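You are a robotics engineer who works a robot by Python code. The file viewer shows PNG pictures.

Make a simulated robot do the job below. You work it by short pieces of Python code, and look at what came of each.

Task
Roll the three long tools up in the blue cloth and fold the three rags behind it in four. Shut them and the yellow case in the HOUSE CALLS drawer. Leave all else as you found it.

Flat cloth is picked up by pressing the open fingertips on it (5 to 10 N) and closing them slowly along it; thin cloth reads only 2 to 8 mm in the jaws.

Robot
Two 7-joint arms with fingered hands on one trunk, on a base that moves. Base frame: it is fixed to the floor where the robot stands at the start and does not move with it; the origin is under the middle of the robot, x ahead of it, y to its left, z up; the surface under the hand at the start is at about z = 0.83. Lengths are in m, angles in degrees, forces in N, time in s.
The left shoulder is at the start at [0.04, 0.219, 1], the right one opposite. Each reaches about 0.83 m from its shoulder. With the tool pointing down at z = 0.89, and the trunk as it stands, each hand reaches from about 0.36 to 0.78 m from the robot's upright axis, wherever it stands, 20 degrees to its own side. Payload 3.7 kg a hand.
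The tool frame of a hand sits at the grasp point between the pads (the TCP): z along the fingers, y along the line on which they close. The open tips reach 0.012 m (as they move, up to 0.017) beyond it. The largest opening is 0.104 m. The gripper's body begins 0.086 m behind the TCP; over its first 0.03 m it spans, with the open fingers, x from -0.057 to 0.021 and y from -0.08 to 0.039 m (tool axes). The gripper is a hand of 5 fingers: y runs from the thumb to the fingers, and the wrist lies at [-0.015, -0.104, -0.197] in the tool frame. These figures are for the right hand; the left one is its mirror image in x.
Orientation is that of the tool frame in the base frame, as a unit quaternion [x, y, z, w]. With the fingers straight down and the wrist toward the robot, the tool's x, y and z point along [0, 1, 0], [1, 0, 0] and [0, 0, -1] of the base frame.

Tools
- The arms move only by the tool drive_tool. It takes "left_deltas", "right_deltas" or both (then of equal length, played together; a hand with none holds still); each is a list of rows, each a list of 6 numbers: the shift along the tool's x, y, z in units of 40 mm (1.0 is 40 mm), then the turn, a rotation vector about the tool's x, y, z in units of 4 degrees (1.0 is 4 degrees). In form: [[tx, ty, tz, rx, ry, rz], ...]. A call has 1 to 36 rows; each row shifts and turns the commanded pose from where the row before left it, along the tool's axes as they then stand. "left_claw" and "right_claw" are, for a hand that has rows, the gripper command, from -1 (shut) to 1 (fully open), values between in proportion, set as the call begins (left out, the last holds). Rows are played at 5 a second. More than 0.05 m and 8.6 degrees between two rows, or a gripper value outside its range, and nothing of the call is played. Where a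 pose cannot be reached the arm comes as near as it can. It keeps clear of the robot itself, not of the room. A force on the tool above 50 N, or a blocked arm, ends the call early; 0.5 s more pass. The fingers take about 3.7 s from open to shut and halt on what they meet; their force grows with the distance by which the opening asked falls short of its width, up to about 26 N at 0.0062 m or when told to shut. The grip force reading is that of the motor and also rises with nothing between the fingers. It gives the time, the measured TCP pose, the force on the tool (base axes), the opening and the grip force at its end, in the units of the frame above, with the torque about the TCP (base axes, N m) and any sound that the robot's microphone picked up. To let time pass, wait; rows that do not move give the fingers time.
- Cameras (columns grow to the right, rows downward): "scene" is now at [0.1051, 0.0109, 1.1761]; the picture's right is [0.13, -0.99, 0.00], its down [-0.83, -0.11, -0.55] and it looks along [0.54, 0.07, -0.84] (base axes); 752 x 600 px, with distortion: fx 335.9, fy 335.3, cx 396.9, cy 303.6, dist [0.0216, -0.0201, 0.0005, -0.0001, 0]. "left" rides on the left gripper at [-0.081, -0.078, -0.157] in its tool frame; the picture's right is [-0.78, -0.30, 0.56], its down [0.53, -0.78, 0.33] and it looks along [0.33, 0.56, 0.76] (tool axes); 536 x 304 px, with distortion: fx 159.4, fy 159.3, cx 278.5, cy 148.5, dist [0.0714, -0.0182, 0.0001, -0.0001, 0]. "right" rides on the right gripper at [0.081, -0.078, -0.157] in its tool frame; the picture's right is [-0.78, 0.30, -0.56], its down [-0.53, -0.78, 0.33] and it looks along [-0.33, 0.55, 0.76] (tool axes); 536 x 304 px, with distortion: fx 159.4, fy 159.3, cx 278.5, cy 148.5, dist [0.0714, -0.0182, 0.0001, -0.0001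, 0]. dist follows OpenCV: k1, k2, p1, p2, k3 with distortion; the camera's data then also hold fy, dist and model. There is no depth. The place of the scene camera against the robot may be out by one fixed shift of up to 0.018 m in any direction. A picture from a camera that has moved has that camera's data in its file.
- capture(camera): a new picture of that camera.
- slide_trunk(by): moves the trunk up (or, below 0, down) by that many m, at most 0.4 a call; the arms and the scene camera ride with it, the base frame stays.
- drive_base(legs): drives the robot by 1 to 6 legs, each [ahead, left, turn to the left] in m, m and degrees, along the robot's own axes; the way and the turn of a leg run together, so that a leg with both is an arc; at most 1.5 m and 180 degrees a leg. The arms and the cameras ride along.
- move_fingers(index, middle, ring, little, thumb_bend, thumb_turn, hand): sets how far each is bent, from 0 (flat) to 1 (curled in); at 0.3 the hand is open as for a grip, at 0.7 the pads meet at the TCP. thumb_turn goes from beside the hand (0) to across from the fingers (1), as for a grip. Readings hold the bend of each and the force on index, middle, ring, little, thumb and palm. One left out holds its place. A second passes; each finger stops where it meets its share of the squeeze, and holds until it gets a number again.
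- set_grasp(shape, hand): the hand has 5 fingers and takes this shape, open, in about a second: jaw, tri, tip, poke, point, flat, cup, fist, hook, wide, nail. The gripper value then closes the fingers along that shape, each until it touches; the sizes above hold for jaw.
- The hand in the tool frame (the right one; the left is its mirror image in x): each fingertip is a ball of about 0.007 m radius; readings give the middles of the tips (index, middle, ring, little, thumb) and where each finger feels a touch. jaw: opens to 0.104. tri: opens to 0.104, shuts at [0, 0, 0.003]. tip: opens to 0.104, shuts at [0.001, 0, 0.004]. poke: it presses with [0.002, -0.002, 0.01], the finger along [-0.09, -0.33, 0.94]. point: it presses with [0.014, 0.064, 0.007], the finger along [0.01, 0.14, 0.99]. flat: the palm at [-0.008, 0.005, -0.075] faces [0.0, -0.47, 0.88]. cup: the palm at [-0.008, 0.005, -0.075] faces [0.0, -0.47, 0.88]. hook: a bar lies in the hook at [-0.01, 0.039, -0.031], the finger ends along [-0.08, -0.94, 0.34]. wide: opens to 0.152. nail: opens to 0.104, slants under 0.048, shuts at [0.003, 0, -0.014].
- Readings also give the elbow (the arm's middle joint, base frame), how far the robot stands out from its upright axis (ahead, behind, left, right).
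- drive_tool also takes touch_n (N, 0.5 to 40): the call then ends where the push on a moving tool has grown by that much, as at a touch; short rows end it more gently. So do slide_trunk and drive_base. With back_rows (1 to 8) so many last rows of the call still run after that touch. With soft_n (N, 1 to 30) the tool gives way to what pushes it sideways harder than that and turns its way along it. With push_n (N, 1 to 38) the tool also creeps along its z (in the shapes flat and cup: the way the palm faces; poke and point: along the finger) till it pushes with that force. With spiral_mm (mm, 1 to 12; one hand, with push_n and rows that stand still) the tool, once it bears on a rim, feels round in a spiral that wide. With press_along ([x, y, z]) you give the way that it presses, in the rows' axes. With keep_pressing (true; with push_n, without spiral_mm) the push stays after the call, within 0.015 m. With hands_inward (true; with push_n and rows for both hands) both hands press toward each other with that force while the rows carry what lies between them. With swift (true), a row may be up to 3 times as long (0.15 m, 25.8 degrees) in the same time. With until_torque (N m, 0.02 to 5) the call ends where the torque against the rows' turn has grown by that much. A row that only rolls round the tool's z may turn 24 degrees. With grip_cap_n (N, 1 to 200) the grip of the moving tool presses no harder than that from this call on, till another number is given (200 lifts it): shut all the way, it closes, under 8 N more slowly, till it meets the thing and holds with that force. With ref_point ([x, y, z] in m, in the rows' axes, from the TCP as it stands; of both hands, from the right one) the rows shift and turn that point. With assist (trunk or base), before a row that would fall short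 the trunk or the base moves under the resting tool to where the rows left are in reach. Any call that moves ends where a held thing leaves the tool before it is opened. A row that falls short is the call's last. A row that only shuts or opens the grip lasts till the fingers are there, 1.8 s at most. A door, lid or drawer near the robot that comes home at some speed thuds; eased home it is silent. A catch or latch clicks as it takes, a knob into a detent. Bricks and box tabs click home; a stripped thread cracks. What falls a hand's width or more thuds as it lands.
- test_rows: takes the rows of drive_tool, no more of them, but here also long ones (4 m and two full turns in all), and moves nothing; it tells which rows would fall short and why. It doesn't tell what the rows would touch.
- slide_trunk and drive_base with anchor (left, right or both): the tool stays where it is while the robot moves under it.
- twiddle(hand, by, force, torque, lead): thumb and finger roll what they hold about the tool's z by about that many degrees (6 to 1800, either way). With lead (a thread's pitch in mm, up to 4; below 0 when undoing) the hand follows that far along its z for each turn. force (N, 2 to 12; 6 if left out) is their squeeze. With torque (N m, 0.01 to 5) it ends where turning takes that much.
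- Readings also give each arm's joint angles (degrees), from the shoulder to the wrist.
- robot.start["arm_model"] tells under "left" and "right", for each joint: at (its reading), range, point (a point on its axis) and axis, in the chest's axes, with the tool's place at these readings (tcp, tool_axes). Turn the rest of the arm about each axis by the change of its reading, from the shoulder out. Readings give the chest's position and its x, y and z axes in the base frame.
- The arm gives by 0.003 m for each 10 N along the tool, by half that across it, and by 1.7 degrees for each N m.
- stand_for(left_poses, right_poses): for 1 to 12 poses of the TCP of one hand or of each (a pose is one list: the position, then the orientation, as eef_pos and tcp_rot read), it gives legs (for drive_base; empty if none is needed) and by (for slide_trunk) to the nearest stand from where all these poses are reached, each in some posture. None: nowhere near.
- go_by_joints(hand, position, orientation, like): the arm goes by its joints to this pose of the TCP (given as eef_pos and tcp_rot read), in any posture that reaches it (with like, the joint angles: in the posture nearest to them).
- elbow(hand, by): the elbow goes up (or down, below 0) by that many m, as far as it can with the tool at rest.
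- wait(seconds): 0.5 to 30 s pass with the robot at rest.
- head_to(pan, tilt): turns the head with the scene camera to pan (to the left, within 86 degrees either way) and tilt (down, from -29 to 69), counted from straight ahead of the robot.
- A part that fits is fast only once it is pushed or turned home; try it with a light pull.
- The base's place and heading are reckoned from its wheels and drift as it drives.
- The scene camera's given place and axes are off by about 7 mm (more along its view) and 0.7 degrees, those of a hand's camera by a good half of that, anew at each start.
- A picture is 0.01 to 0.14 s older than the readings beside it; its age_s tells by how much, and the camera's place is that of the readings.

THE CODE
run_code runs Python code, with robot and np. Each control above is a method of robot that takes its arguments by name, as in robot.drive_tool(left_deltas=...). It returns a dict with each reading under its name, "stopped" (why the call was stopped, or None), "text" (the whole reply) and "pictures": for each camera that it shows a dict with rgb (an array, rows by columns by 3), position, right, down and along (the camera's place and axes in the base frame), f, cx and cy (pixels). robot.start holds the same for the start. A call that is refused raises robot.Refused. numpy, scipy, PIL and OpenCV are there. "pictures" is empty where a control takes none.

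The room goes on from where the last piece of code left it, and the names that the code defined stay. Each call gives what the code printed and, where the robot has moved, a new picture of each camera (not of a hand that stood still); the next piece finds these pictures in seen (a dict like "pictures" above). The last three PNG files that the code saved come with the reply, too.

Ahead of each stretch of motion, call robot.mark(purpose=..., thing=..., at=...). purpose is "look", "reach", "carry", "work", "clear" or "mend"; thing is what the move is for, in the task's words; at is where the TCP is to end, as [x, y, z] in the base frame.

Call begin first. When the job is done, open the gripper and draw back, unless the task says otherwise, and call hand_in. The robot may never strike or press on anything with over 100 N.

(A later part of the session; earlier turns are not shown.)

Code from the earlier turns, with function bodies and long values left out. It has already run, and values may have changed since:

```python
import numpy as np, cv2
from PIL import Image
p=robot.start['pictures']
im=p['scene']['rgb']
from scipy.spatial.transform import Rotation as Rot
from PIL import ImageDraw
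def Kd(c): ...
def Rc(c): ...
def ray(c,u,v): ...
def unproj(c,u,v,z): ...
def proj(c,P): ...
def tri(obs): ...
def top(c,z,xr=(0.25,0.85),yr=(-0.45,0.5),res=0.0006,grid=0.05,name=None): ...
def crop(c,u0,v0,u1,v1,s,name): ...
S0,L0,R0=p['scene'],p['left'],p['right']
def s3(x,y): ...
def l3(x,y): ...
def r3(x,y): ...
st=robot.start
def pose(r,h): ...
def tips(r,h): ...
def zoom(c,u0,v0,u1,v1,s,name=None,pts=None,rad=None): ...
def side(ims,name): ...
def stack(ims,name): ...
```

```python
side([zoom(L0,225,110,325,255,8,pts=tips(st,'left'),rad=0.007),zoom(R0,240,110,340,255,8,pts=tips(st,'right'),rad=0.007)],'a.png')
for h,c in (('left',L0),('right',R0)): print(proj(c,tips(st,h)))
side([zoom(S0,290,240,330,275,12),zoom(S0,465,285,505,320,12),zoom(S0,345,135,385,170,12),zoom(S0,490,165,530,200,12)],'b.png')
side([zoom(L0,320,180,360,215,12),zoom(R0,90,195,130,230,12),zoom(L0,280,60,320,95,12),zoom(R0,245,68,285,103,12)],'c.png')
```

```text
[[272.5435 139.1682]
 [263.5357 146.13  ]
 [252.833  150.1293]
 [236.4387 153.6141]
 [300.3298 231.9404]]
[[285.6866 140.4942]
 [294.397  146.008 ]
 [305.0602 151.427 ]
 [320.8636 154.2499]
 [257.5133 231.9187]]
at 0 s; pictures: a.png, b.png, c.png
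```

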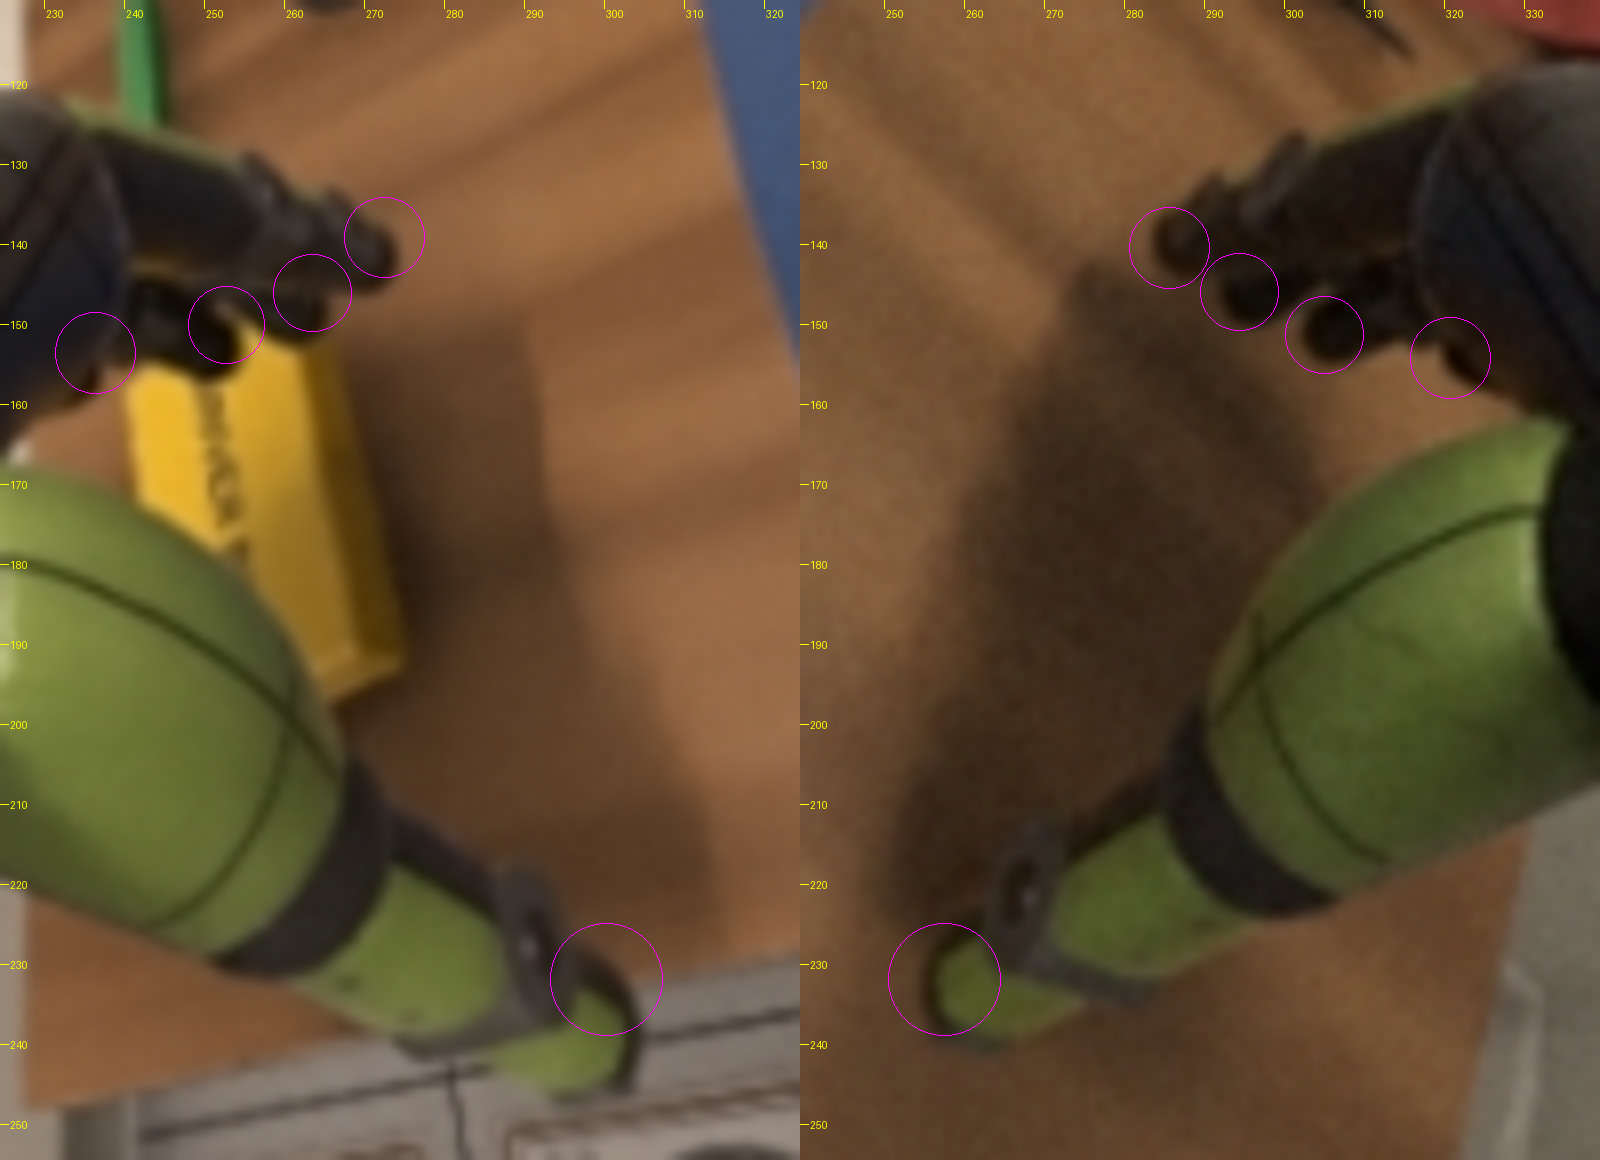

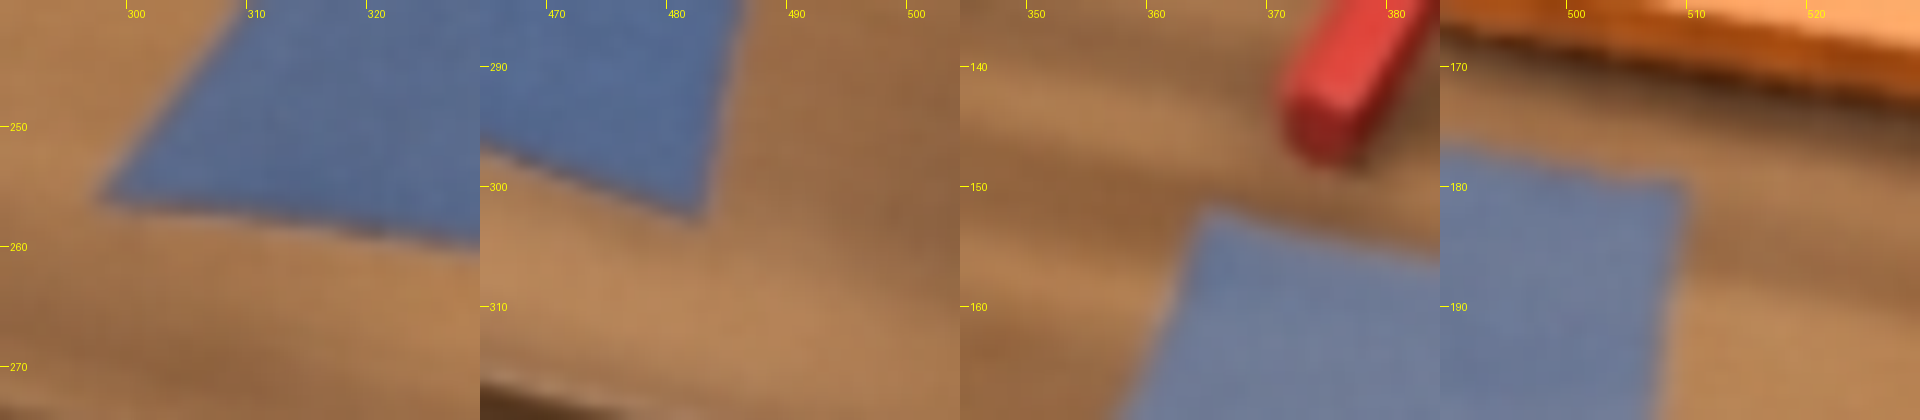

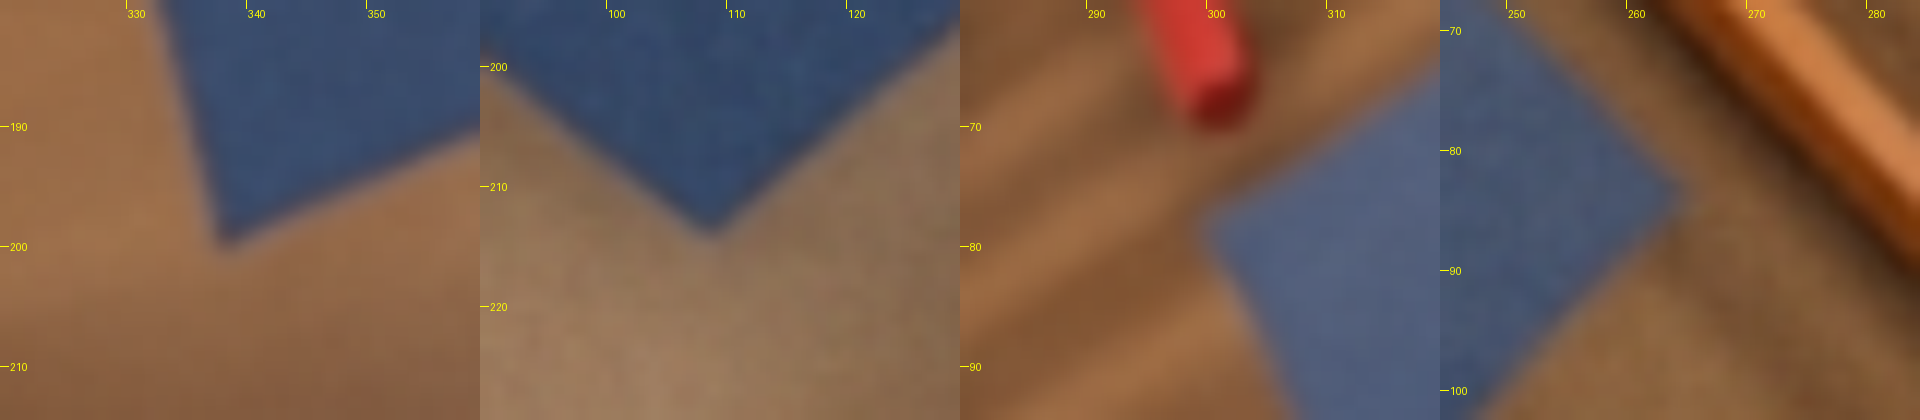

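```python
from scipy.optimize import least_squares
def adj(c,d):
    # d: camera-frame shift (3) and rotation vector (3)
    R=Rc(c).T; c2=dict(c); c2['position']=np.array(c['position'])+R@d[:3]
    R2=R@Rot.from_rotvec(d[3:]).as_matrix(); c2['right'],c2['down'],c2['along']=R2.T; return c2
tl,tr=tips(st,'left'),tips(st,'right')
def tabpts(x):
    cx,cy,a,W,Dp,z=x; f=np.array([np.cos(a),np.sin(a),0]); l=np.array([-np.sin(a),np.cos(a),0]); o=np.array([cx,cy,z])
    return dict(NL=o+l*W/2,NR=o-l*W/2,FL=o+l*W/2+f*Dp,FR=o-l*W/2+f*Dp)
def res(x):
    ds,dl,dr=x[0:6],x[6:12],x[12:18]; al,ar=x[18:21],x[21:24]; T=tabpts(x[24:30]); z=x[29]
    C=np.c_[x[30:38].reshape(4,2),np.full(4,z+0.002)]
    s=adj(S0,ds); l=adj(L0,dl); r=adj(R0,dr); l['position']=l['position']+al; r['position']=r['position']+ar
    e=[]
    def o(c,P,uv,w): e.extend(((proj(c,P)-np.array(uv))/w).ravel())
    o(s,tl[:3]+al,[(281.2,162.6),(268.4,162.4),(255.5,158.1)],1.2); o(s,tl[4]+al,(240.9,225.5),2.5)
    o(s,tr[:3]+ar,[(568.4,210.4),(581.4,211.5),(595.2,210.2)],1.2); o(s,tr[4]+ar,(591.6,279.2),2.5)
    o(l,tl[:3]+al,[(269.8,141.7),(261.2,148),(250.3,152.8)],1.0); o(l,tl[4]+al,(297,238.5),2.5)
    o(r,tr[:3]+ar,[(287.7,139.8),(296.2,145.5),(306.5,150.6)],1.0); o(r,tr[4]+ar,(262.5,233),2.5)
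    o(s,C,[(297.3,256.5),(483.2,302.9),(364.6,151.3),(510.5,179.6)],.6)
    o(l,C[[0,2]],[(337.8,200.4),(299.3,78.3)],.6); o(r,C[[1,3]],[(108.8,214.4),(265.4,83.7)],.6)
    o(s,[T['NL'],T['FL'],T['FR'],T['NR']],[(145.3,238),(302.5,78.6),(642.3,133.6),(691.6,371.3)],1.)
    o(l,[T['NL'],T['FL']],[(228,248),(227,73.5)],1.); o(r,T['FR'],(357.5,105),1.)
    e.extend(ds[:3]/0.008); e.extend(ds[3:]/0.008); 
    for d in (dl,dr): e.extend(d[:3]/0.003); e.extend(d[3:]/0.005)
    e.extend(al/0.0025); e.extend(ar/0.0025); e.append((z-0.83)/0.005)
    return np.array(e)
x0=np.r_[np.zeros(24),0.34,0.057,-0.16,0.7,0.5,0.83,0.388,0.18,0.346,-0.067,0.635,0.135,0.59,-0.11]
sol=least_squares(res,x0,x_scale=0.01); x=sol.x
print(sol.cost,len(sol.fun)); print(x[:6],x[6:12],x[12:18],x[18:24],x[24:30],np.degrees(x[26]),x[30:].reshape(4,2),sep='\n')
print(np.round(sol.fun,1))
CAL={'scene':x[:6].copy(),'left':x[6:12].copy(),'right':x[12:18].copy()}
TAB=x[24:30].copy()
```

```text
13.529942336199282 87
[ 0.0012  0.0017  0.0035  0.0064  0.0133 -0.0016]
[ 0.003  -0.0029  0.001   0.0033  0.0008 -0.0056]
[-0.002   0.0006  0.0007 -0.0013 -0.0019  0.0022]
[ 0.0007 -0.0004  0.0018 -0.0008  0.0005 -0.0015]
[ 0.3411  0.0484 -0.1622  0.695   0.4992  0.83  ]
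-9.293710415088178
[[ 0.3892  0.1743]
 [ 0.3459 -0.0709]
 [ 0.6376  0.1274]
 [ 0.5937 -0.1195]]
[-0.   0.4 -0.1  0.2 -0.1 -0.4  0.5 -0.2  0.7  0.2 -0.2 -0.1  0.6 -0.2 -0.8 -0.3  0.5  0.   0.   0.6  0.2 -0.3 -0.1 -0.9 -0.3  0.  -0.1 -0.1  0.3  0.2 -1.
 -0.6  0.1 -0.4 -0.3 -0.1 -0.1  0.8  0.2  0.5  0.1  0.3 -0.6 -0.7  0.1  0.2  0.1 -0.6  0.7 -0.8 -0.8  0.1 -0.4 -1.8 -0.1  1.1  0.7 -0.2 -0.7  0.6 -0.2  1.2
  0.2  0.2  0.4  0.8  1.7 -0.2  1.  -1.   0.3  0.7  0.2 -1.1 -0.7  0.2  0.2 -0.3 -0.4  0.4  0.3 -0.2  0.7 -0.3  0.2 -0.6 -0. ]
at 0 s; pictures: none, as the robot has not moved
```

```python
TO=np.array([TAB[0],TAB[1],TAB[5]]); TR=Rot.from_euler('z',TAB[2])
def B(p): return TO+TR.apply(np.array(p,float))      # table -> base
def T(p): return TR.inv().apply(np.array(p,float)-TO) # base -> table
def cal(name,c):
    c2=adj(c,CAL[name]); c2['position']=T(c2['position'])
    for k in ('right','down','along'): c2[k]=TR.inv().apply(c2[k])
    return c2
R_DOWN=Rot.from_matrix(np.array([[0,1,0],[1,0,0],[0,0,-1.]]).T)
def ori(yaw=0,pitch=0,roll=0):
    # table frame; pitch>0: fingers point ahead; roll>0: fingers point to the hand's left
    return Rot.from_euler('z',yaw,degrees=True)*Rot.from_euler('x',roll,degrees=True)*Rot.from_euler('y',-pitch,degrees=True)*R_DOWN
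last=dict(st)
def cur(h):
    P,R=pose(last,h); return T(P),TR.inv()*R
def ypr(R):
    e=(R*R_DOWN.inv()).as_euler('ZXY',degrees=True); return np.round([e[0],-e[2],e[1]],1)
def ttips(h): return T(tips(last,h))
S,L,Rr=cal('scene',S0),cal('left',L0),cal('right',R0)
print('cloth',T(np.c_[x[30:].reshape(4,2),np.full(4,.83)]))
print('orange',unproj(S,489.3,162.3,0.007),unproj(S,558.7,173,0.007),unproj(S,585,177,0.007),'| hand cam',unproj(Rr,258.5,57,0.007),unproj(Rr,301.5,102.5,0.007),unproj(Rr,316,117,0.007))
print('red',unproj(S,374.5,145.3,0.006),unproj(S,392,114,0.006),unproj(S,399,102,0.006),'| hand cam',unproj(L,301.3,67.7,0.006),unproj(L,291.5,39,0.006))
print('green',unproj(S,253.5,162,0.007),unproj(S,282.5,129,0.007),unproj(S,293.5,116,0.007),'| hand cam',unproj(L,242,110,0.007),unproj(L,241,98,0.007))
print('cup',unproj(S,317.5,146,0.001), 'top',tri([(S,314,125),(L,259,92)]))
print('handle L',tri([(S,)+s3(597,838)[1:],(L,)+l3(1222,708)[1:]]))
for h in ('left','right'): print(h,cur(h)[0],ypr(cur(h)[1]))
top(S,0.0,xr=(-0.08,0.55),yr=(-0.40,0.40),res=0.0005,name='a.png')
zoom(S0,190,245,480,375,6,'b.png')
zoom(S0,440,300,700,400,6,'c.png')
```

```text
cloth [[ 0.0272  0.132   0.    ]
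 [ 0.024  -0.117   0.    ]
 [ 0.2798  0.1259  0.    ]
 [ 0.2764 -0.1249  0.    ]]
orange [ 0.3059 -0.0853  0.007 ] [ 0.3101 -0.1973  0.007 ] [ 0.3118 -0.2382  0.007 ] | hand cam [ 0.3102 -0.0857  0.007 ] [ 0.3107 -0.1988  0.007 ] [ 0.3122 -0.2417  0.007 ]
red [0.2974 0.1134 0.006 ] [0.4067 0.1145 0.006 ] [0.4547 0.1144 0.006 ] | hand cam [0.2938 0.1137 0.006 ] [0.4001 0.1123 0.006 ]
green [0.1902 0.2869 0.007 ] [0.2944 0.2874 0.007 ] [0.3412 0.2884 0.007 ] | hand cam [0.2906 0.2849 0.007 ] [0.3332 0.2848 0.007 ]
cup [0.2729 0.2109 0.001 ] top (array([0.2475, 0.196 , 0.0528]), [0.0009, 0.0009])
handle L (array([-0.0267,  0.0778, -0.0763]), [0.0001, 0.0001])
left [0.0527 0.1735 0.078 ] [ 9.3 -0.5  0.2]
right [ 0.1271 -0.2172  0.0408] [ 9.1 -0.1  0.2]
at 0 s; pictures: a.png, b.png, c.png
```

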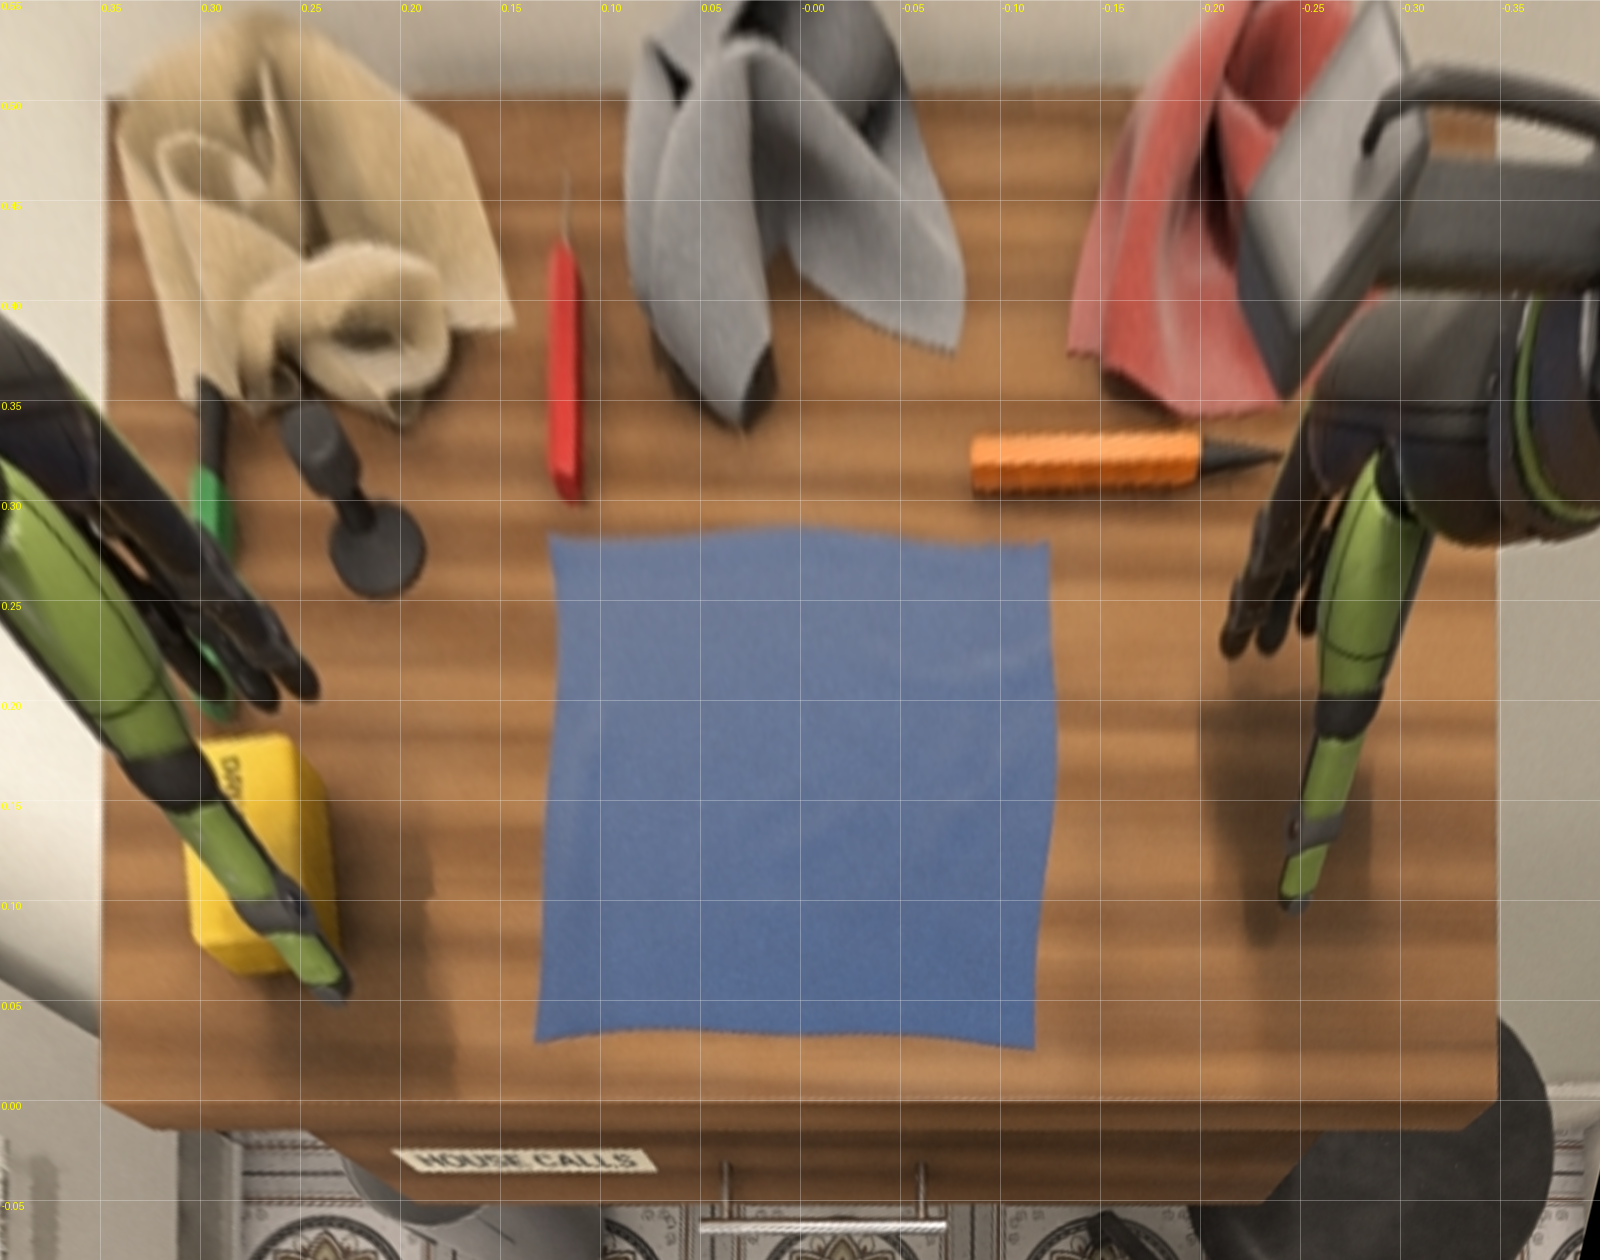

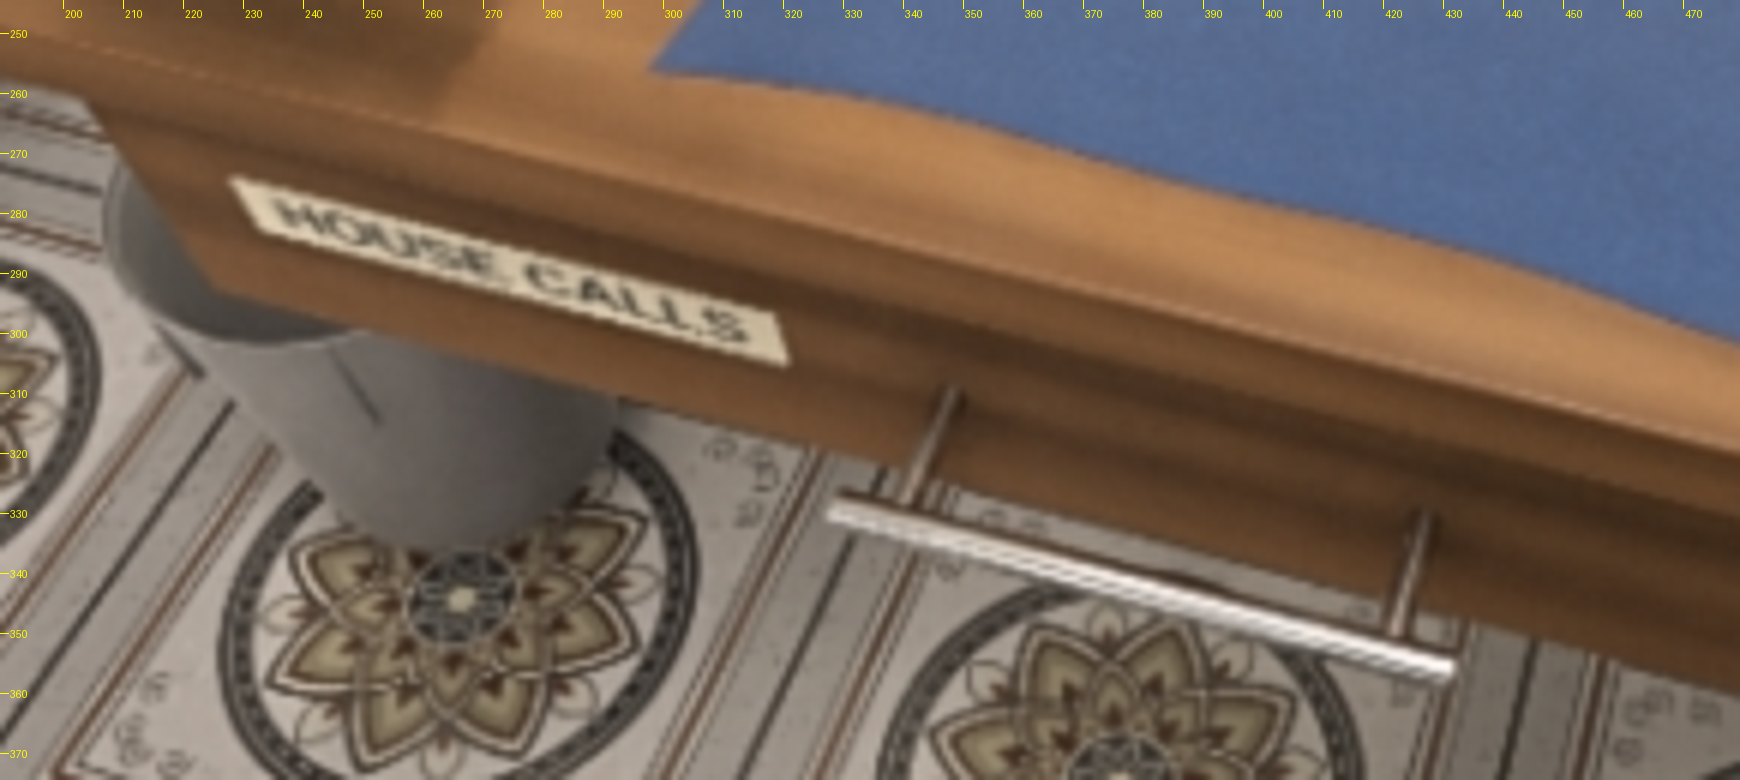

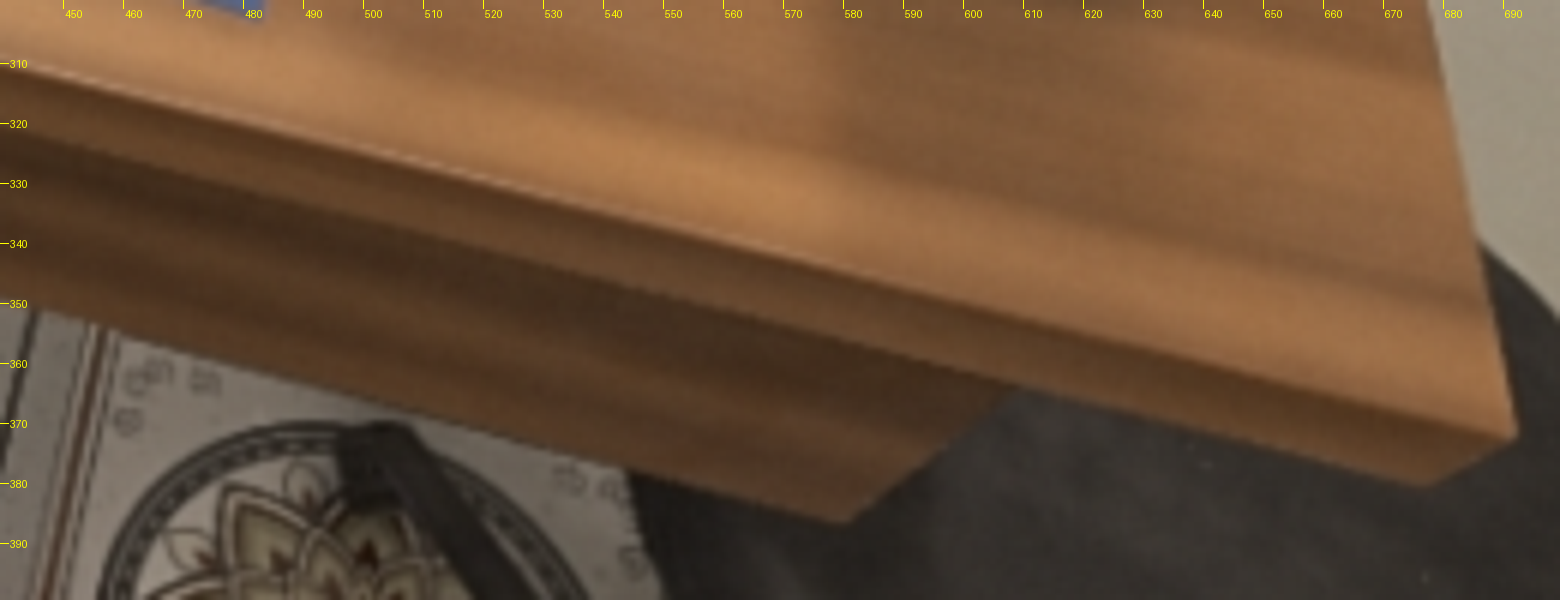

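```python
AM=st['arm_model']
def fk(h,q,full=False):
    m=AM[h]; R=np.eye(3); t=np.zeros(3); pts=[];axs=[]
    for i in range(7):
        a=np.array(m['axis'][i]);a=a/np.linalg.norm(a);p0=np.array(m['point'][i])
        pts.append(R@p0+t);axs.append(R@a)
        Ri=Rot.from_rotvec(a*np.radians(q[i]-m['at'][i])).as_matrix()
        t=R@(p0-Ri@p0)+t; R=R@Ri
    P=R@np.array(m['tcp'])+t; Q=R@np.array(m['tool_axes']).T
    return (P,Q,np.array(pts),np.array(axs)) if full else (P,Q)
def ik(h,P,Rm,q0,it=80):
    q=np.array(q0,float); rg=np.array(AM[h]['range'])
    for k in range(it):
        p,Q,pts,axs=fk(h,q,True)
        e=np.r_[P-p,0.2*Rot.from_matrix(Rm@Q.T).as_rotvec()]
        if np.linalg.norm(e)<2e-4: break
        J=np.r_[np.cross(axs,p-pts).T,0.2*axs.T]
        w=np.ones(7)
        for _ in range(3):
            Jw=J*w; dq=np.degrees(w*(Jw.T@np.linalg.solve(Jw@Jw.T+2e-4*np.eye(6),e)))
            dq*=min(1,12/np.abs(dq).max()); bad=((q+dq<rg[:,0]+2)|(q+dq>rg[:,1]-2))&(w>0)
            if not bad.any(): break
            w[bad]=0
        q=np.clip(q+dq,rg[:,0]+2,rg[:,1]-2)
    return q,np.linalg.norm(e)
def reach(h,p,o,stand=(-0.329,0,0),dz=0,q0=None):
    Rs=Rot.from_euler('z',stand[2],degrees=True).inv()
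    P=Rs.apply(np.array(p)-np.array([stand[0],stand[1],0.9995-0.83+dz])); Rm=(Rs*ori(*o)).as_matrix()
    q,e=ik(h,P,Rm,AM[h]['at'] if q0 is None else q0); el=fk(h,q,True)[2][3]
    return np.round(q),round(float(e),4),'elbow h %.2f'%(el[2]+0.17+dz)
print('robot in table frame',T([0,0,0.83]))
for stand in ((-0.329,-0.103,9.3),(-0.329,0,0),(-0.30,0,0)):
    print(stand)
    for nm,h,pp,o in (('orange','right',(0.31,-0.14,0.012),(0,0,0)),('green','left',(0.24,0.286,0.012),(-90,0,0)),('red','left',(0.345,0.1135,0.012),(-90,0,0)),('red r15','left',(0.345,0.1135,0.012),(-90,0,15)),('red r25','left',(0.345,0.1135,0.012),(-90,0,25)),
        ('placeL','left',(0.11,0.0,0.02),(0,25,0)),('placeR','right',(0.14,0.0,0.012),(0,0,0)),('flapL','left',(0.045,0.085,0.012),(-25,0,0)),('flapR','right',(0.045,-0.085,0.012),(25,0,0)),('ragR','right',(0.40,-0.07,0.012),(20,0,0)),('ragR p25','right',(0.42,-0.07,0.012),(20,25,0))):
        print('  ',nm,reach(h,pp,o,stand))
print('floor: bin',unproj(S,262,336,-0.83),'base front',unproj(S,392,459,-0.55),unproj(S,392,459,-0.65),'pole',unproj(S,85,407,-0.83),'chair wheel',unproj(S,472,447,-0.83),unproj(S,540,522,-0.83))
```

```text
robot in table frame [-0.3288 -0.1029  0.    ]
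(-0.329, -0.103, 9.3)
   orange (array([ 99.,  29., -96.,  82.,  64., -72.,  67.]), 0.0001, 'elbow h 0.21')
   green (array([  90.,   23.,  -61.,   16.,   98., -103., -100.]), 0.022, 'elbow h 0.18')
   red (array([ 91.,   3., -62.,  10.,  98., -85., -92.]), 0.0554, 'elbow h 0.19')
   red r15 (array([ 90.,   5., -61.,  12.,  99., -80., -99.]), 0.0215, 'elbow h 0.18')
   red r25 (array([  89.,    7.,  -60.,   16.,  100.,  -77., -103.]), 0.0001, 'elbow h 0.17')
   placeL (array([ 76.,  30., -80., 133.,  20., -97.,  82.]), 0.0001, 'elbow h 0.10')
   placeR (array([101.,  12., -95., 101.,  64., -91.,  99.]), 0.0001, 'elbow h 0.23')
   flapL (array([ 74.,  53., -62., 132.,  68., -79.,  41.]), 0.0001, 'elbow h 0.12')
   flapR (array([103.,  33., -94., 134.,  63., -83.,  89.]), 0.0001, 'elbow h 0.23')
   ragR (array([ 94.,   6., -90.,  34.,  80., -58.,  19.]), 0.0, 'elbow h 0.19')
   ragR p25 (array([ 90.,  21., -96.,  63.,  44., -38.,  58.]), 0.0001, 'elbow h 0.17')
(-0.329, 0, 0)
   orange (array([ 98.,  29., -95.,  77.,  68., -66.,  54.]), 0.0, 'elbow h 0.21')
   green (array([ 82.,  38., -59.,  49., 104., -98., -77.]), 0.0001, 'elbow h 0.14')
   red (array([ 91.,   4., -61.,   9.,  98., -87., -84.]), 0.0267, 'elbow h 0.19')
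   red r15 (array([ 86.,  13., -61.,  30.,  97., -78., -81.]), 0.0001, 'elbow h 0.16')
   red r25 (array([ 82.,  22., -63.,  52.,  94., -68., -75.]), 0.0001, 'elbow h 0.14')
   placeL (array([  80.,   17.,  -85.,  128.,   21., -111.,   93.]), 0.0, 'elbow h 0.12')
   placeR (array([101.,  20., -95., 109.,  63., -86.,  92.]), 0.0, 'elbow h 0.23')
   flapL (array([ 77.,  43., -66., 137.,  60., -91.,  62.]), 0.0, 'elbow h 0.12')
   flapR (array([102.,  46., -94., 137.,  65., -73.,  71.]), 0.0, 'elbow h 0.22')
   ragR (array([ 93.,   1., -87.,  22.,  87., -57.,   1.]), 0.0002, 'elbow h 0.19')
   ragR p25 (array([ 90.,  20., -96.,  58.,  59., -29.,  40.]), 0.0001, 'elbow h 0.17')
(-0.3, 0, 0)
   orange (array([ 98.,  33., -96.,  86.,  66., -68.,  59.]), 0.0, 'elbow h 0.21')
   green (array([ 78.,  44., -57.,  61., 107., -96., -71.]), 0.0, 'elbow h 0.13')
   red (array([ 90.,   6., -61.,  14.,  99., -90., -81.]), 0.0079, 'elbow h 0.18')
   red r15 (array([ 83.,  21., -62.,  50.,  96., -77., -71.]), 0.0, 'elbow h 0.14')
   red r25 (array([ 80.,  28., -64.,  65.,  93., -66., -68.]), 0.0001, 'elbow h 0.13')
   placeL (array([  93.,   15.,  -96.,  133.,   32., -111.,  110.]), 0.0001, 'elbow h 0.19')
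   placeR (array([102.,  20., -95., 115.,  63., -88.,  97.]), 0.0002, 'elbow h 0.23')
   flapL (array([ 77.,  43., -66., 141.,  62., -94.,  66.]), 0.0042, 'elbow h 0.13')
   flapR (array([104.,  46., -94., 142.,  66., -75.,  76.]), 0.0025, 'elbow h 0.23')
   ragR (array([ 94.,  12., -90.,  46.,  83., -57.,  16.]), 0.0, 'elbow h 0.19')
   ragR p25 (array([ 91.,  25., -96.,  69.,  50., -32.,  50.]), 0.0, 'elbow h 0.17')
floor: bin [ 0.2287  0.5913 -0.83  ] base front [-0.0927 -0.0359 -0.55  ] [-0.0777 -0.0313 -0.65  ] pole [-0.1914  1.0351 -0.83  ] chair wheel [ 0.0574 -0.263  -0.83  ] [-0.0899 -0.4871 -0.83  ]
at 0 s; pictures: none, as the robot has not moved
```

```python
from scipy.interpolate import PchipInterpolator
LOG=[]
def upd(r,show=True):
    global last,S,L,Rr
    last={**last,**{k:v for k,v in r.items() if k not in('pictures',)}}
    pc=r.get('pictures') or {}
    if 'scene' in pc: S=cal('scene',pc['scene'])
    if 'left' in pc: L=cal('left',pc['left'])
    if 'right' in pc: Rr=cal('right',pc['right'])
    if show: rep(r)
    return r
def rep(r=None):
    if r is not None and r.get('stopped'): print('STOPPED:',r['stopped'])
    for h in ('left','right'):
        P,R=cur(h)
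        print(' t%.1f'%last['t'],h[0].upper(),P,ypr(R),'F',np.round(TR.inv().apply(last[h+'_wrist_force']),1),'w',last[h+'_width'],'g',last[h+'_finger_force'],'ff',last[h+'_finger forces'],'q',np.round(last[h+'_joint angles']).astype(int))
    if r is not None:
        for k in r:
            if k not in st and k not in ('pictures',): print('  ',k,':',r[k])
def look():
    for n in ('scene','left','right'): upd(robot.capture(camera=n),False)
def mark(purpose,thing,at): robot.mark(purpose=purpose,thing=thing,at=[float(a) for a in B(at)])
mark('reach','the three long tools',(0.10,-0.186,0.13))
r=upd(robot.slide_trunk(by=0.09))
r=upd(robot.drive_base(legs=[[0.0083,0.1026,-9.3]]))
r=upd(robot.head_to(pan=0,tilt=55),False)
print(r['text'])
look()
top(S,0.0,xr=(-0.08,0.55),yr=(-0.40,0.40),res=0.0005,name='a.png')
```

```text
t1.6 L [0.0536 0.1732 0.1661] [ 9.3 -0.6  0.1] F [ 0.3  0.2 -0.1] w 0.1037 g 0.1 ff [0.0, 0.0, 0.0, 0.1, 0.0, 0.0] q [ 84  58 -58 130  69 -99  64]
 t1.6 R [ 0.1277 -0.2172  0.1288] [ 9.1 -0.2  0.2] F [ 0.1 -0.3 -0.3] w 0.1037 g 0.0 ff [0.0, 0.0, 0.0, 0.0, 0.0, 0.0] q [106  57 -93 130  68 -82  75]
 t3.3 L [0.0936 0.2125 0.1675] [-0.2 -0.6  0. ] F [ 0.1  0.4 -0.1] w 0.1037 g 0.0 ff [0.0, 0.1, 0.0, 0.1, 0.0, 0.0] q [ 84  58 -58 129  70 -99  64]
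 t3.3 R [ 0.102  -0.1853  0.1301] [-0.4 -0.2  0.1] F [-0.1  0.1  0. ] w 0.1037 g 0.0 ff [0.0, 0.0, 0.1, 0.0, 0.0, 0.0] q [106  57 -93 130  68 -82  75]
t: 4.3
left_eef_pos: [0.4672, 0.2418, 0.9978]
left_tcp_rot: [0.763, 0.646, -0.003, -0.004]
left_wrist_force: [0.2, 0.1, 0.1]
left_wrist_torque: [0.0, 0.03, -0.01]
left_width: 0.1037
left_finger_force: 0.1
left_shape: jaw
left_bend: [0.3, 0.3, 0.3, 0.3, 0.3, 0.97]
left_finger forces: [0.1, 0.0, 0.0, 0.0, 0.0, 0.1]
left_fingertips: [[-0.0065, 0.0584, 0.0026], [0.0113, 0.0588, 0.0039], [0.0279, 0.0609, -0.0004], [0.0432, 0.0576, -0.0185], [0.0, -0.0592, 0.0026]]
left_joint angles: [83.7, 57.7, -58.2, 129.4, 69.6, -98.8, 63.9]
left_elbow: [0.316, 0.5379, 1.0811]
right_eef_pos: [0.4112, -0.1519, 0.9601]
right_tcp_rot: [0.765, 0.644, 0.0, -0.002]
right_wrist_force: [-0.1, -0.1, -0.1]
right_wrist_torque: [0.03, -0.03, 0.0]
right_width: 0.1037
right_finger_force: 0.0
right_shape: jaw
right_bend: [0.3, 0.3, 0.3, 0.3, 0.3, 0.97]
right_finger forces: [0.1, 0.0, 0.1, 0.1, 0.1, 0.1]
right_fingertips: [[0.0053, 0.0575, 0.0031], [-0.0111, 0.0593, 0.0038], [-0.0279, 0.0587, -0.0011], [-0.0428, 0.057, -0.0179], [0.0006, -0.0592, 0.0023]]
right_joint angles: [106.3, 57.3, -93.3, 130.0, 68.1, -81.7, 74.9]
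right_elbow: [0.156, -0.402, 1.1421]
trunk travel left (down, up): [-0.327, 0.144]
robot x, y, heading: [0.0157, 0.1, -9.4]
stands out: [0.51, 0.39, 0.55, 0.54]
chest position: [0.0181, 0.1034, 1.0896]
chest axes: [[0.9863, -0.1652, -0.0013], [0.1652, 0.9863, -0.0001], [0.0013, -0.0001, 1.0]]
head pan, tilt: [0.0, 54.9]
at 4 s; pictures: scene, right, left, a.png
```

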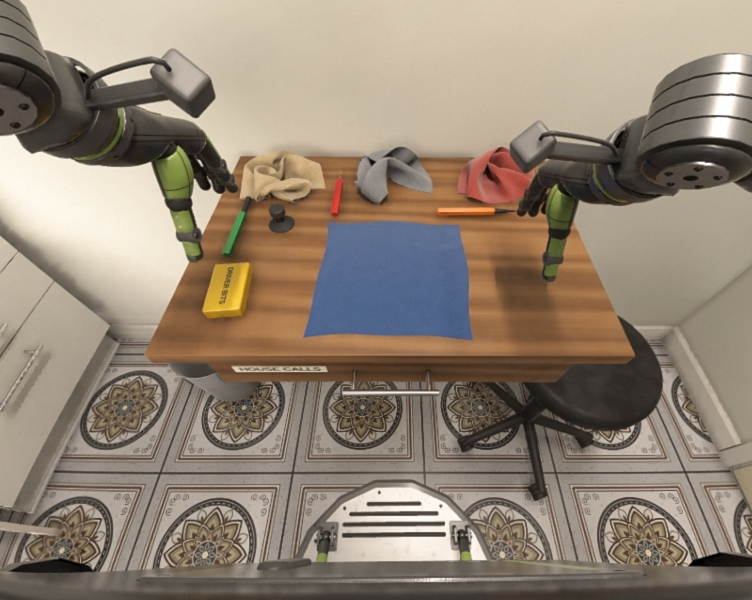

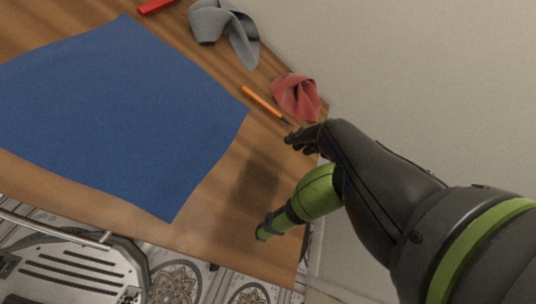

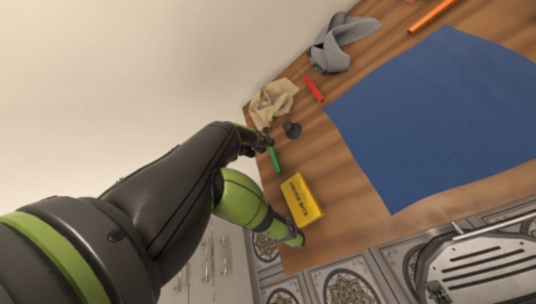

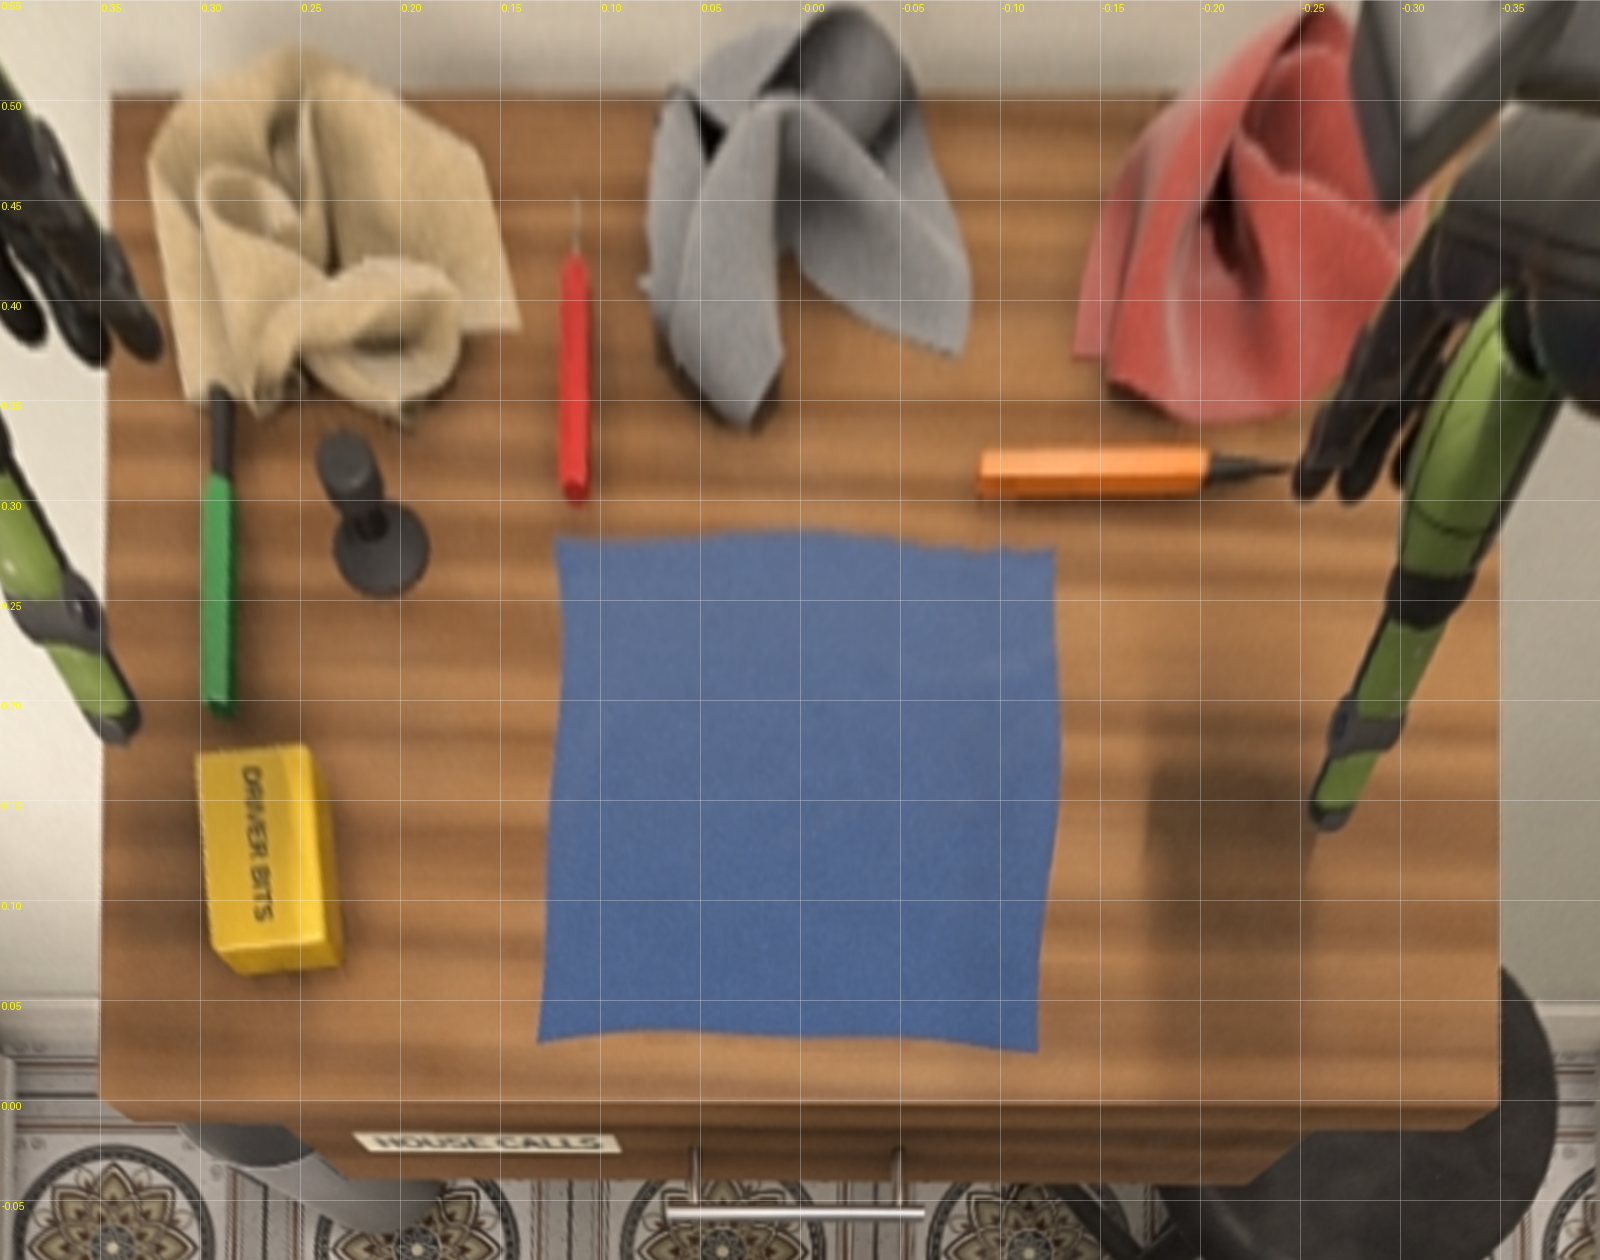

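```python
S_a,L_a,R_a=cal('scene',S0),cal('left',L0),cal('right',R0); S_b,L_b,R_b=S,L,Rr
def claw(w): return float(np.clip(2*w/0.104-1,-1,1))
def path(h,wps,start=None):
    if start is None:
        P0,R0_=cur(h); o0=(R0_*R_DOWN.inv()).as_euler('ZXY',degrees=True); o0=[o0[0],-o0[2],o0[1]]
    else: P0,o0=start
    X=[np.r_[P0,o0]]
    for w in wps:
        pp,o=w; X.append(np.r_[pp,X[-1][3:] if o is None else o])
    X=np.array(X,float)
    d=np.maximum(np.linalg.norm(np.diff(X[:,:3],axis=0),axis=1),np.linalg.norm(np.diff(X[:,3:],axis=0),axis=1)*0.004)+1e-5
    s=np.r_[0,np.cumsum(d)]
    return PchipInterpolator(s/s[-1],X,axis=0),s[-1]
def ease(n):
    if n<=2: return np.arange(1,n+1)/n
    k=min(3,n//2); v=np.ones(n)
    for i in range(k): v[i]=v[n-1-i]=min(v[i],(i+1)/(k+1))
    return np.cumsum(v)/v.sum()
def rows_from(h,X):
    P,R=cur(h); rows=[]
    for x_ in X:
        R2=ori(*x_[3:]); rows.append([float(a) for a in np.r_[R.inv().apply(x_[:3]-P)/0.04,np.degrees((R.inv()*R2).as_rotvec())/4]]); P,R=x_[:3],R2
    return rows
def plan(left=None,right=None,step=0.03,n=None,hold=0,pre=0):
    ps={h:path(h,w) for h,w in (('left',left),('right',right)) if w is not None}
    if n is None:
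        Lm=max(v[1] for v in ps.values()); n=1
        while np.diff(np.r_[0,ease(n)]).max()*Lm>step: n+=1
    while True:
        out={h+'_deltas':[[0.]*6]*pre+rows_from(h,v[0](ease(n)))+[[0.]*6]*hold for h,v in ps.items()}
        A=np.array(sum(out.values(),[]))
        if np.linalg.norm(A[:,:3],axis=1).max()<1.22 and np.linalg.norm(A[:,3:],axis=1).max()<2.1: return out
        n+=1
def test(left=None,right=None,**k):
    r=robot.test_rows(**plan(left,right,**k)); print(r['text'])
def go(left=None,right=None,lw=None,rw=None,step=0.03,n=None,hold=0,pre=0,show=True,**kw):
    a=plan(left,right,step,n,hold,pre)
    if lw is not None: a['left_claw']=claw(lw)
    if rw is not None: a['right_claw']=claw(rw)
    r=robot.drive_tool(**a,**kw); LOG.append(r['text']); upd(r,show); return r
def still(hands,n=1,lw=None,rw=None,show=True,**kw):
    a={h+'_deltas':[[0.]*6]*n for h in hands}
    if lw is not None: a['left_claw']=claw(lw)
    if rw is not None: a['right_claw']=claw(rw)
    r=robot.drive_tool(**a,**kw); LOG.append(r['text']); upd(r,show); return r
print('orange',unproj(S,437.5,212,0.007),unproj(S,494.5,211,0.007),'green',unproj(S,226.5,252.5,0.007),unproj(S,243.5,211,0.007),'red',unproj(S,335,212,0.006),unproj(S,339.5,180,0.006))
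lw_=[((0.235,0.28,0.11),(-85,0,0)),((0.24,0.285,0.05),(-90,0,0))]
rw_=[((0.29,-0.15,0.10),(0,0,0)),((0.308,-0.14,0.05),(0,0,0))]
test(lw_,rw_)
mark('reach','the orange and green long tools',(0.308,-0.14,0.05))
r=go(lw_,rw_,lw=0.034,rw=0.032)
print(r['text']); look()
side([zoom(L,200,100,360,260,5,pts=ttips('left'),rad=.007),zoom(Rr,200,100,360,260,5,pts=ttips('right'),rad=.007)],'a.png')
```

```text
orange [ 0.3025 -0.0885  0.007 ] [ 0.3057 -0.2     0.007 ] green [0.1934 0.2861 0.007 ] [0.303  0.2845 0.007 ] red [0.3027 0.1099 0.006 ] [0.4052 0.1102 0.006 ]
every row is in reach
left fingertips at the last pose, as now bent (base frame): [[0.608, 0.235, 0.878], [0.625, 0.231, 0.877], [0.641, 0.228, 0.881], [0.656, 0.228, 0.9], [0.633, 0.35, 0.879]]
right fingertips at the last pose, as now bent (base frame): [[0.68, -0.142, 0.878], [0.678, -0.159, 0.877], [0.675, -0.176, 0.881], [0.671, -0.191, 0.9], [0.563, -0.13, 0.879]]
 t9.5 L [0.2395 0.2852 0.0513] [-89.9   0.   -0.1] F [ 0.1  0.2 -0.1] w 0.0348 g 0.2 ff [0.1, 0.0, 0.0, 0.0, 0.1, 0.0] q [ 75  39 -56  52 102 -94 -78]
 t9.5 R [ 0.3068 -0.1397  0.0509] [0.1 0.2 0. ] F [-0.2 -0.1  0.2] w 0.0313 g 0.0 ff [0.0, 0.1, 0.0, 0.0, 0.0, 0.0] q [ 93  31 -96  80  62 -63  58]
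   left joints allow a turn about the tool's z of : [30.0, -230.0]
   right joints allow a turn about the tool's z of : [90.0, -80.0]
t: 9.5
left_eef_pos: [0.6235, 0.2912, 0.8813]
left_tcp_rot: [0.997, -0.08, -0.001, 0.0]
left_wrist_force: [0.1, 0.2, -0.1]
left_wrist_torque: [-0.03, 0.02, 0.0]
left_width: 0.0348
left_finger_force: 0.2
left_shape: jaw
left_bend: [0.57, 0.57, 0.57, 0.57, 0.56, 1.0]
left_finger forces: [0.1, 0.0, 0.0, 0.0, 0.1, 0.0]
left_fingertips: [[-0.0056, 0.0239, 0.0041], [0.0108, 0.0247, 0.0036], [0.0276, 0.0246, 0.0003], [0.0433, 0.0277, -0.0116], [0.0, -0.0245, 0.0033]]
left_joint angles: [74.8, 39.3, -56.3, 52.3, 102.4, -94.2, -77.6]
left_elbow: [0.37, 0.4568, 1.0341]
right_eef_pos: [0.6213, -0.139, 0.8809]
right_tcp_rot: [0.761, 0.648, 0.001, 0.001]
right_wrist_force: [-0.2, -0.1, 0.2]
right_wrist_torque: [0.03, -0.03, 0.0]
right_width: 0.0313
right_finger_force: 0.0
right_shape: jaw
right_bend: [0.58, 0.57, 0.58, 0.58, 0.58, 1.0]
right_finger forces: [0.0, 0.1, 0.0, 0.0, 0.0, 0.0]
right_fingertips: [[0.0058, 0.0234, 0.0044], [-0.0113, 0.0232, 0.0038], [-0.0276, 0.0227, -0.0004], [-0.0429, 0.0264, -0.0124], [0.0004, -0.0247, 0.0027]]
right_joint angles: [92.6, 30.7, -96.1, 80.1, 62.1, -62.8, 57.7]
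right_elbow: [0.2752, -0.3093, 1.101]
left joints allow a turn about the tool's z of: [30.0, -230.0]
right joints allow a turn about the tool's z of: [90.0, -80.0]
trunk travel left (down, up): [-0.327, 0.144]
robot x, y, heading: [0.0157, 0.1, -9.4]
stands out: [0.7, 0.38, 0.48, 0.44]
chest position: [0.0198, 0.1037, 1.0895]
chest axes: [[0.9863, -0.1652, -0.0029], [0.1652, 0.9863, -0.0006], [0.0029, 0.0001, 1.0]]
head pan, tilt: [0.0, 54.9]
at 10 s; pictures: scene, right, left, a.png
```

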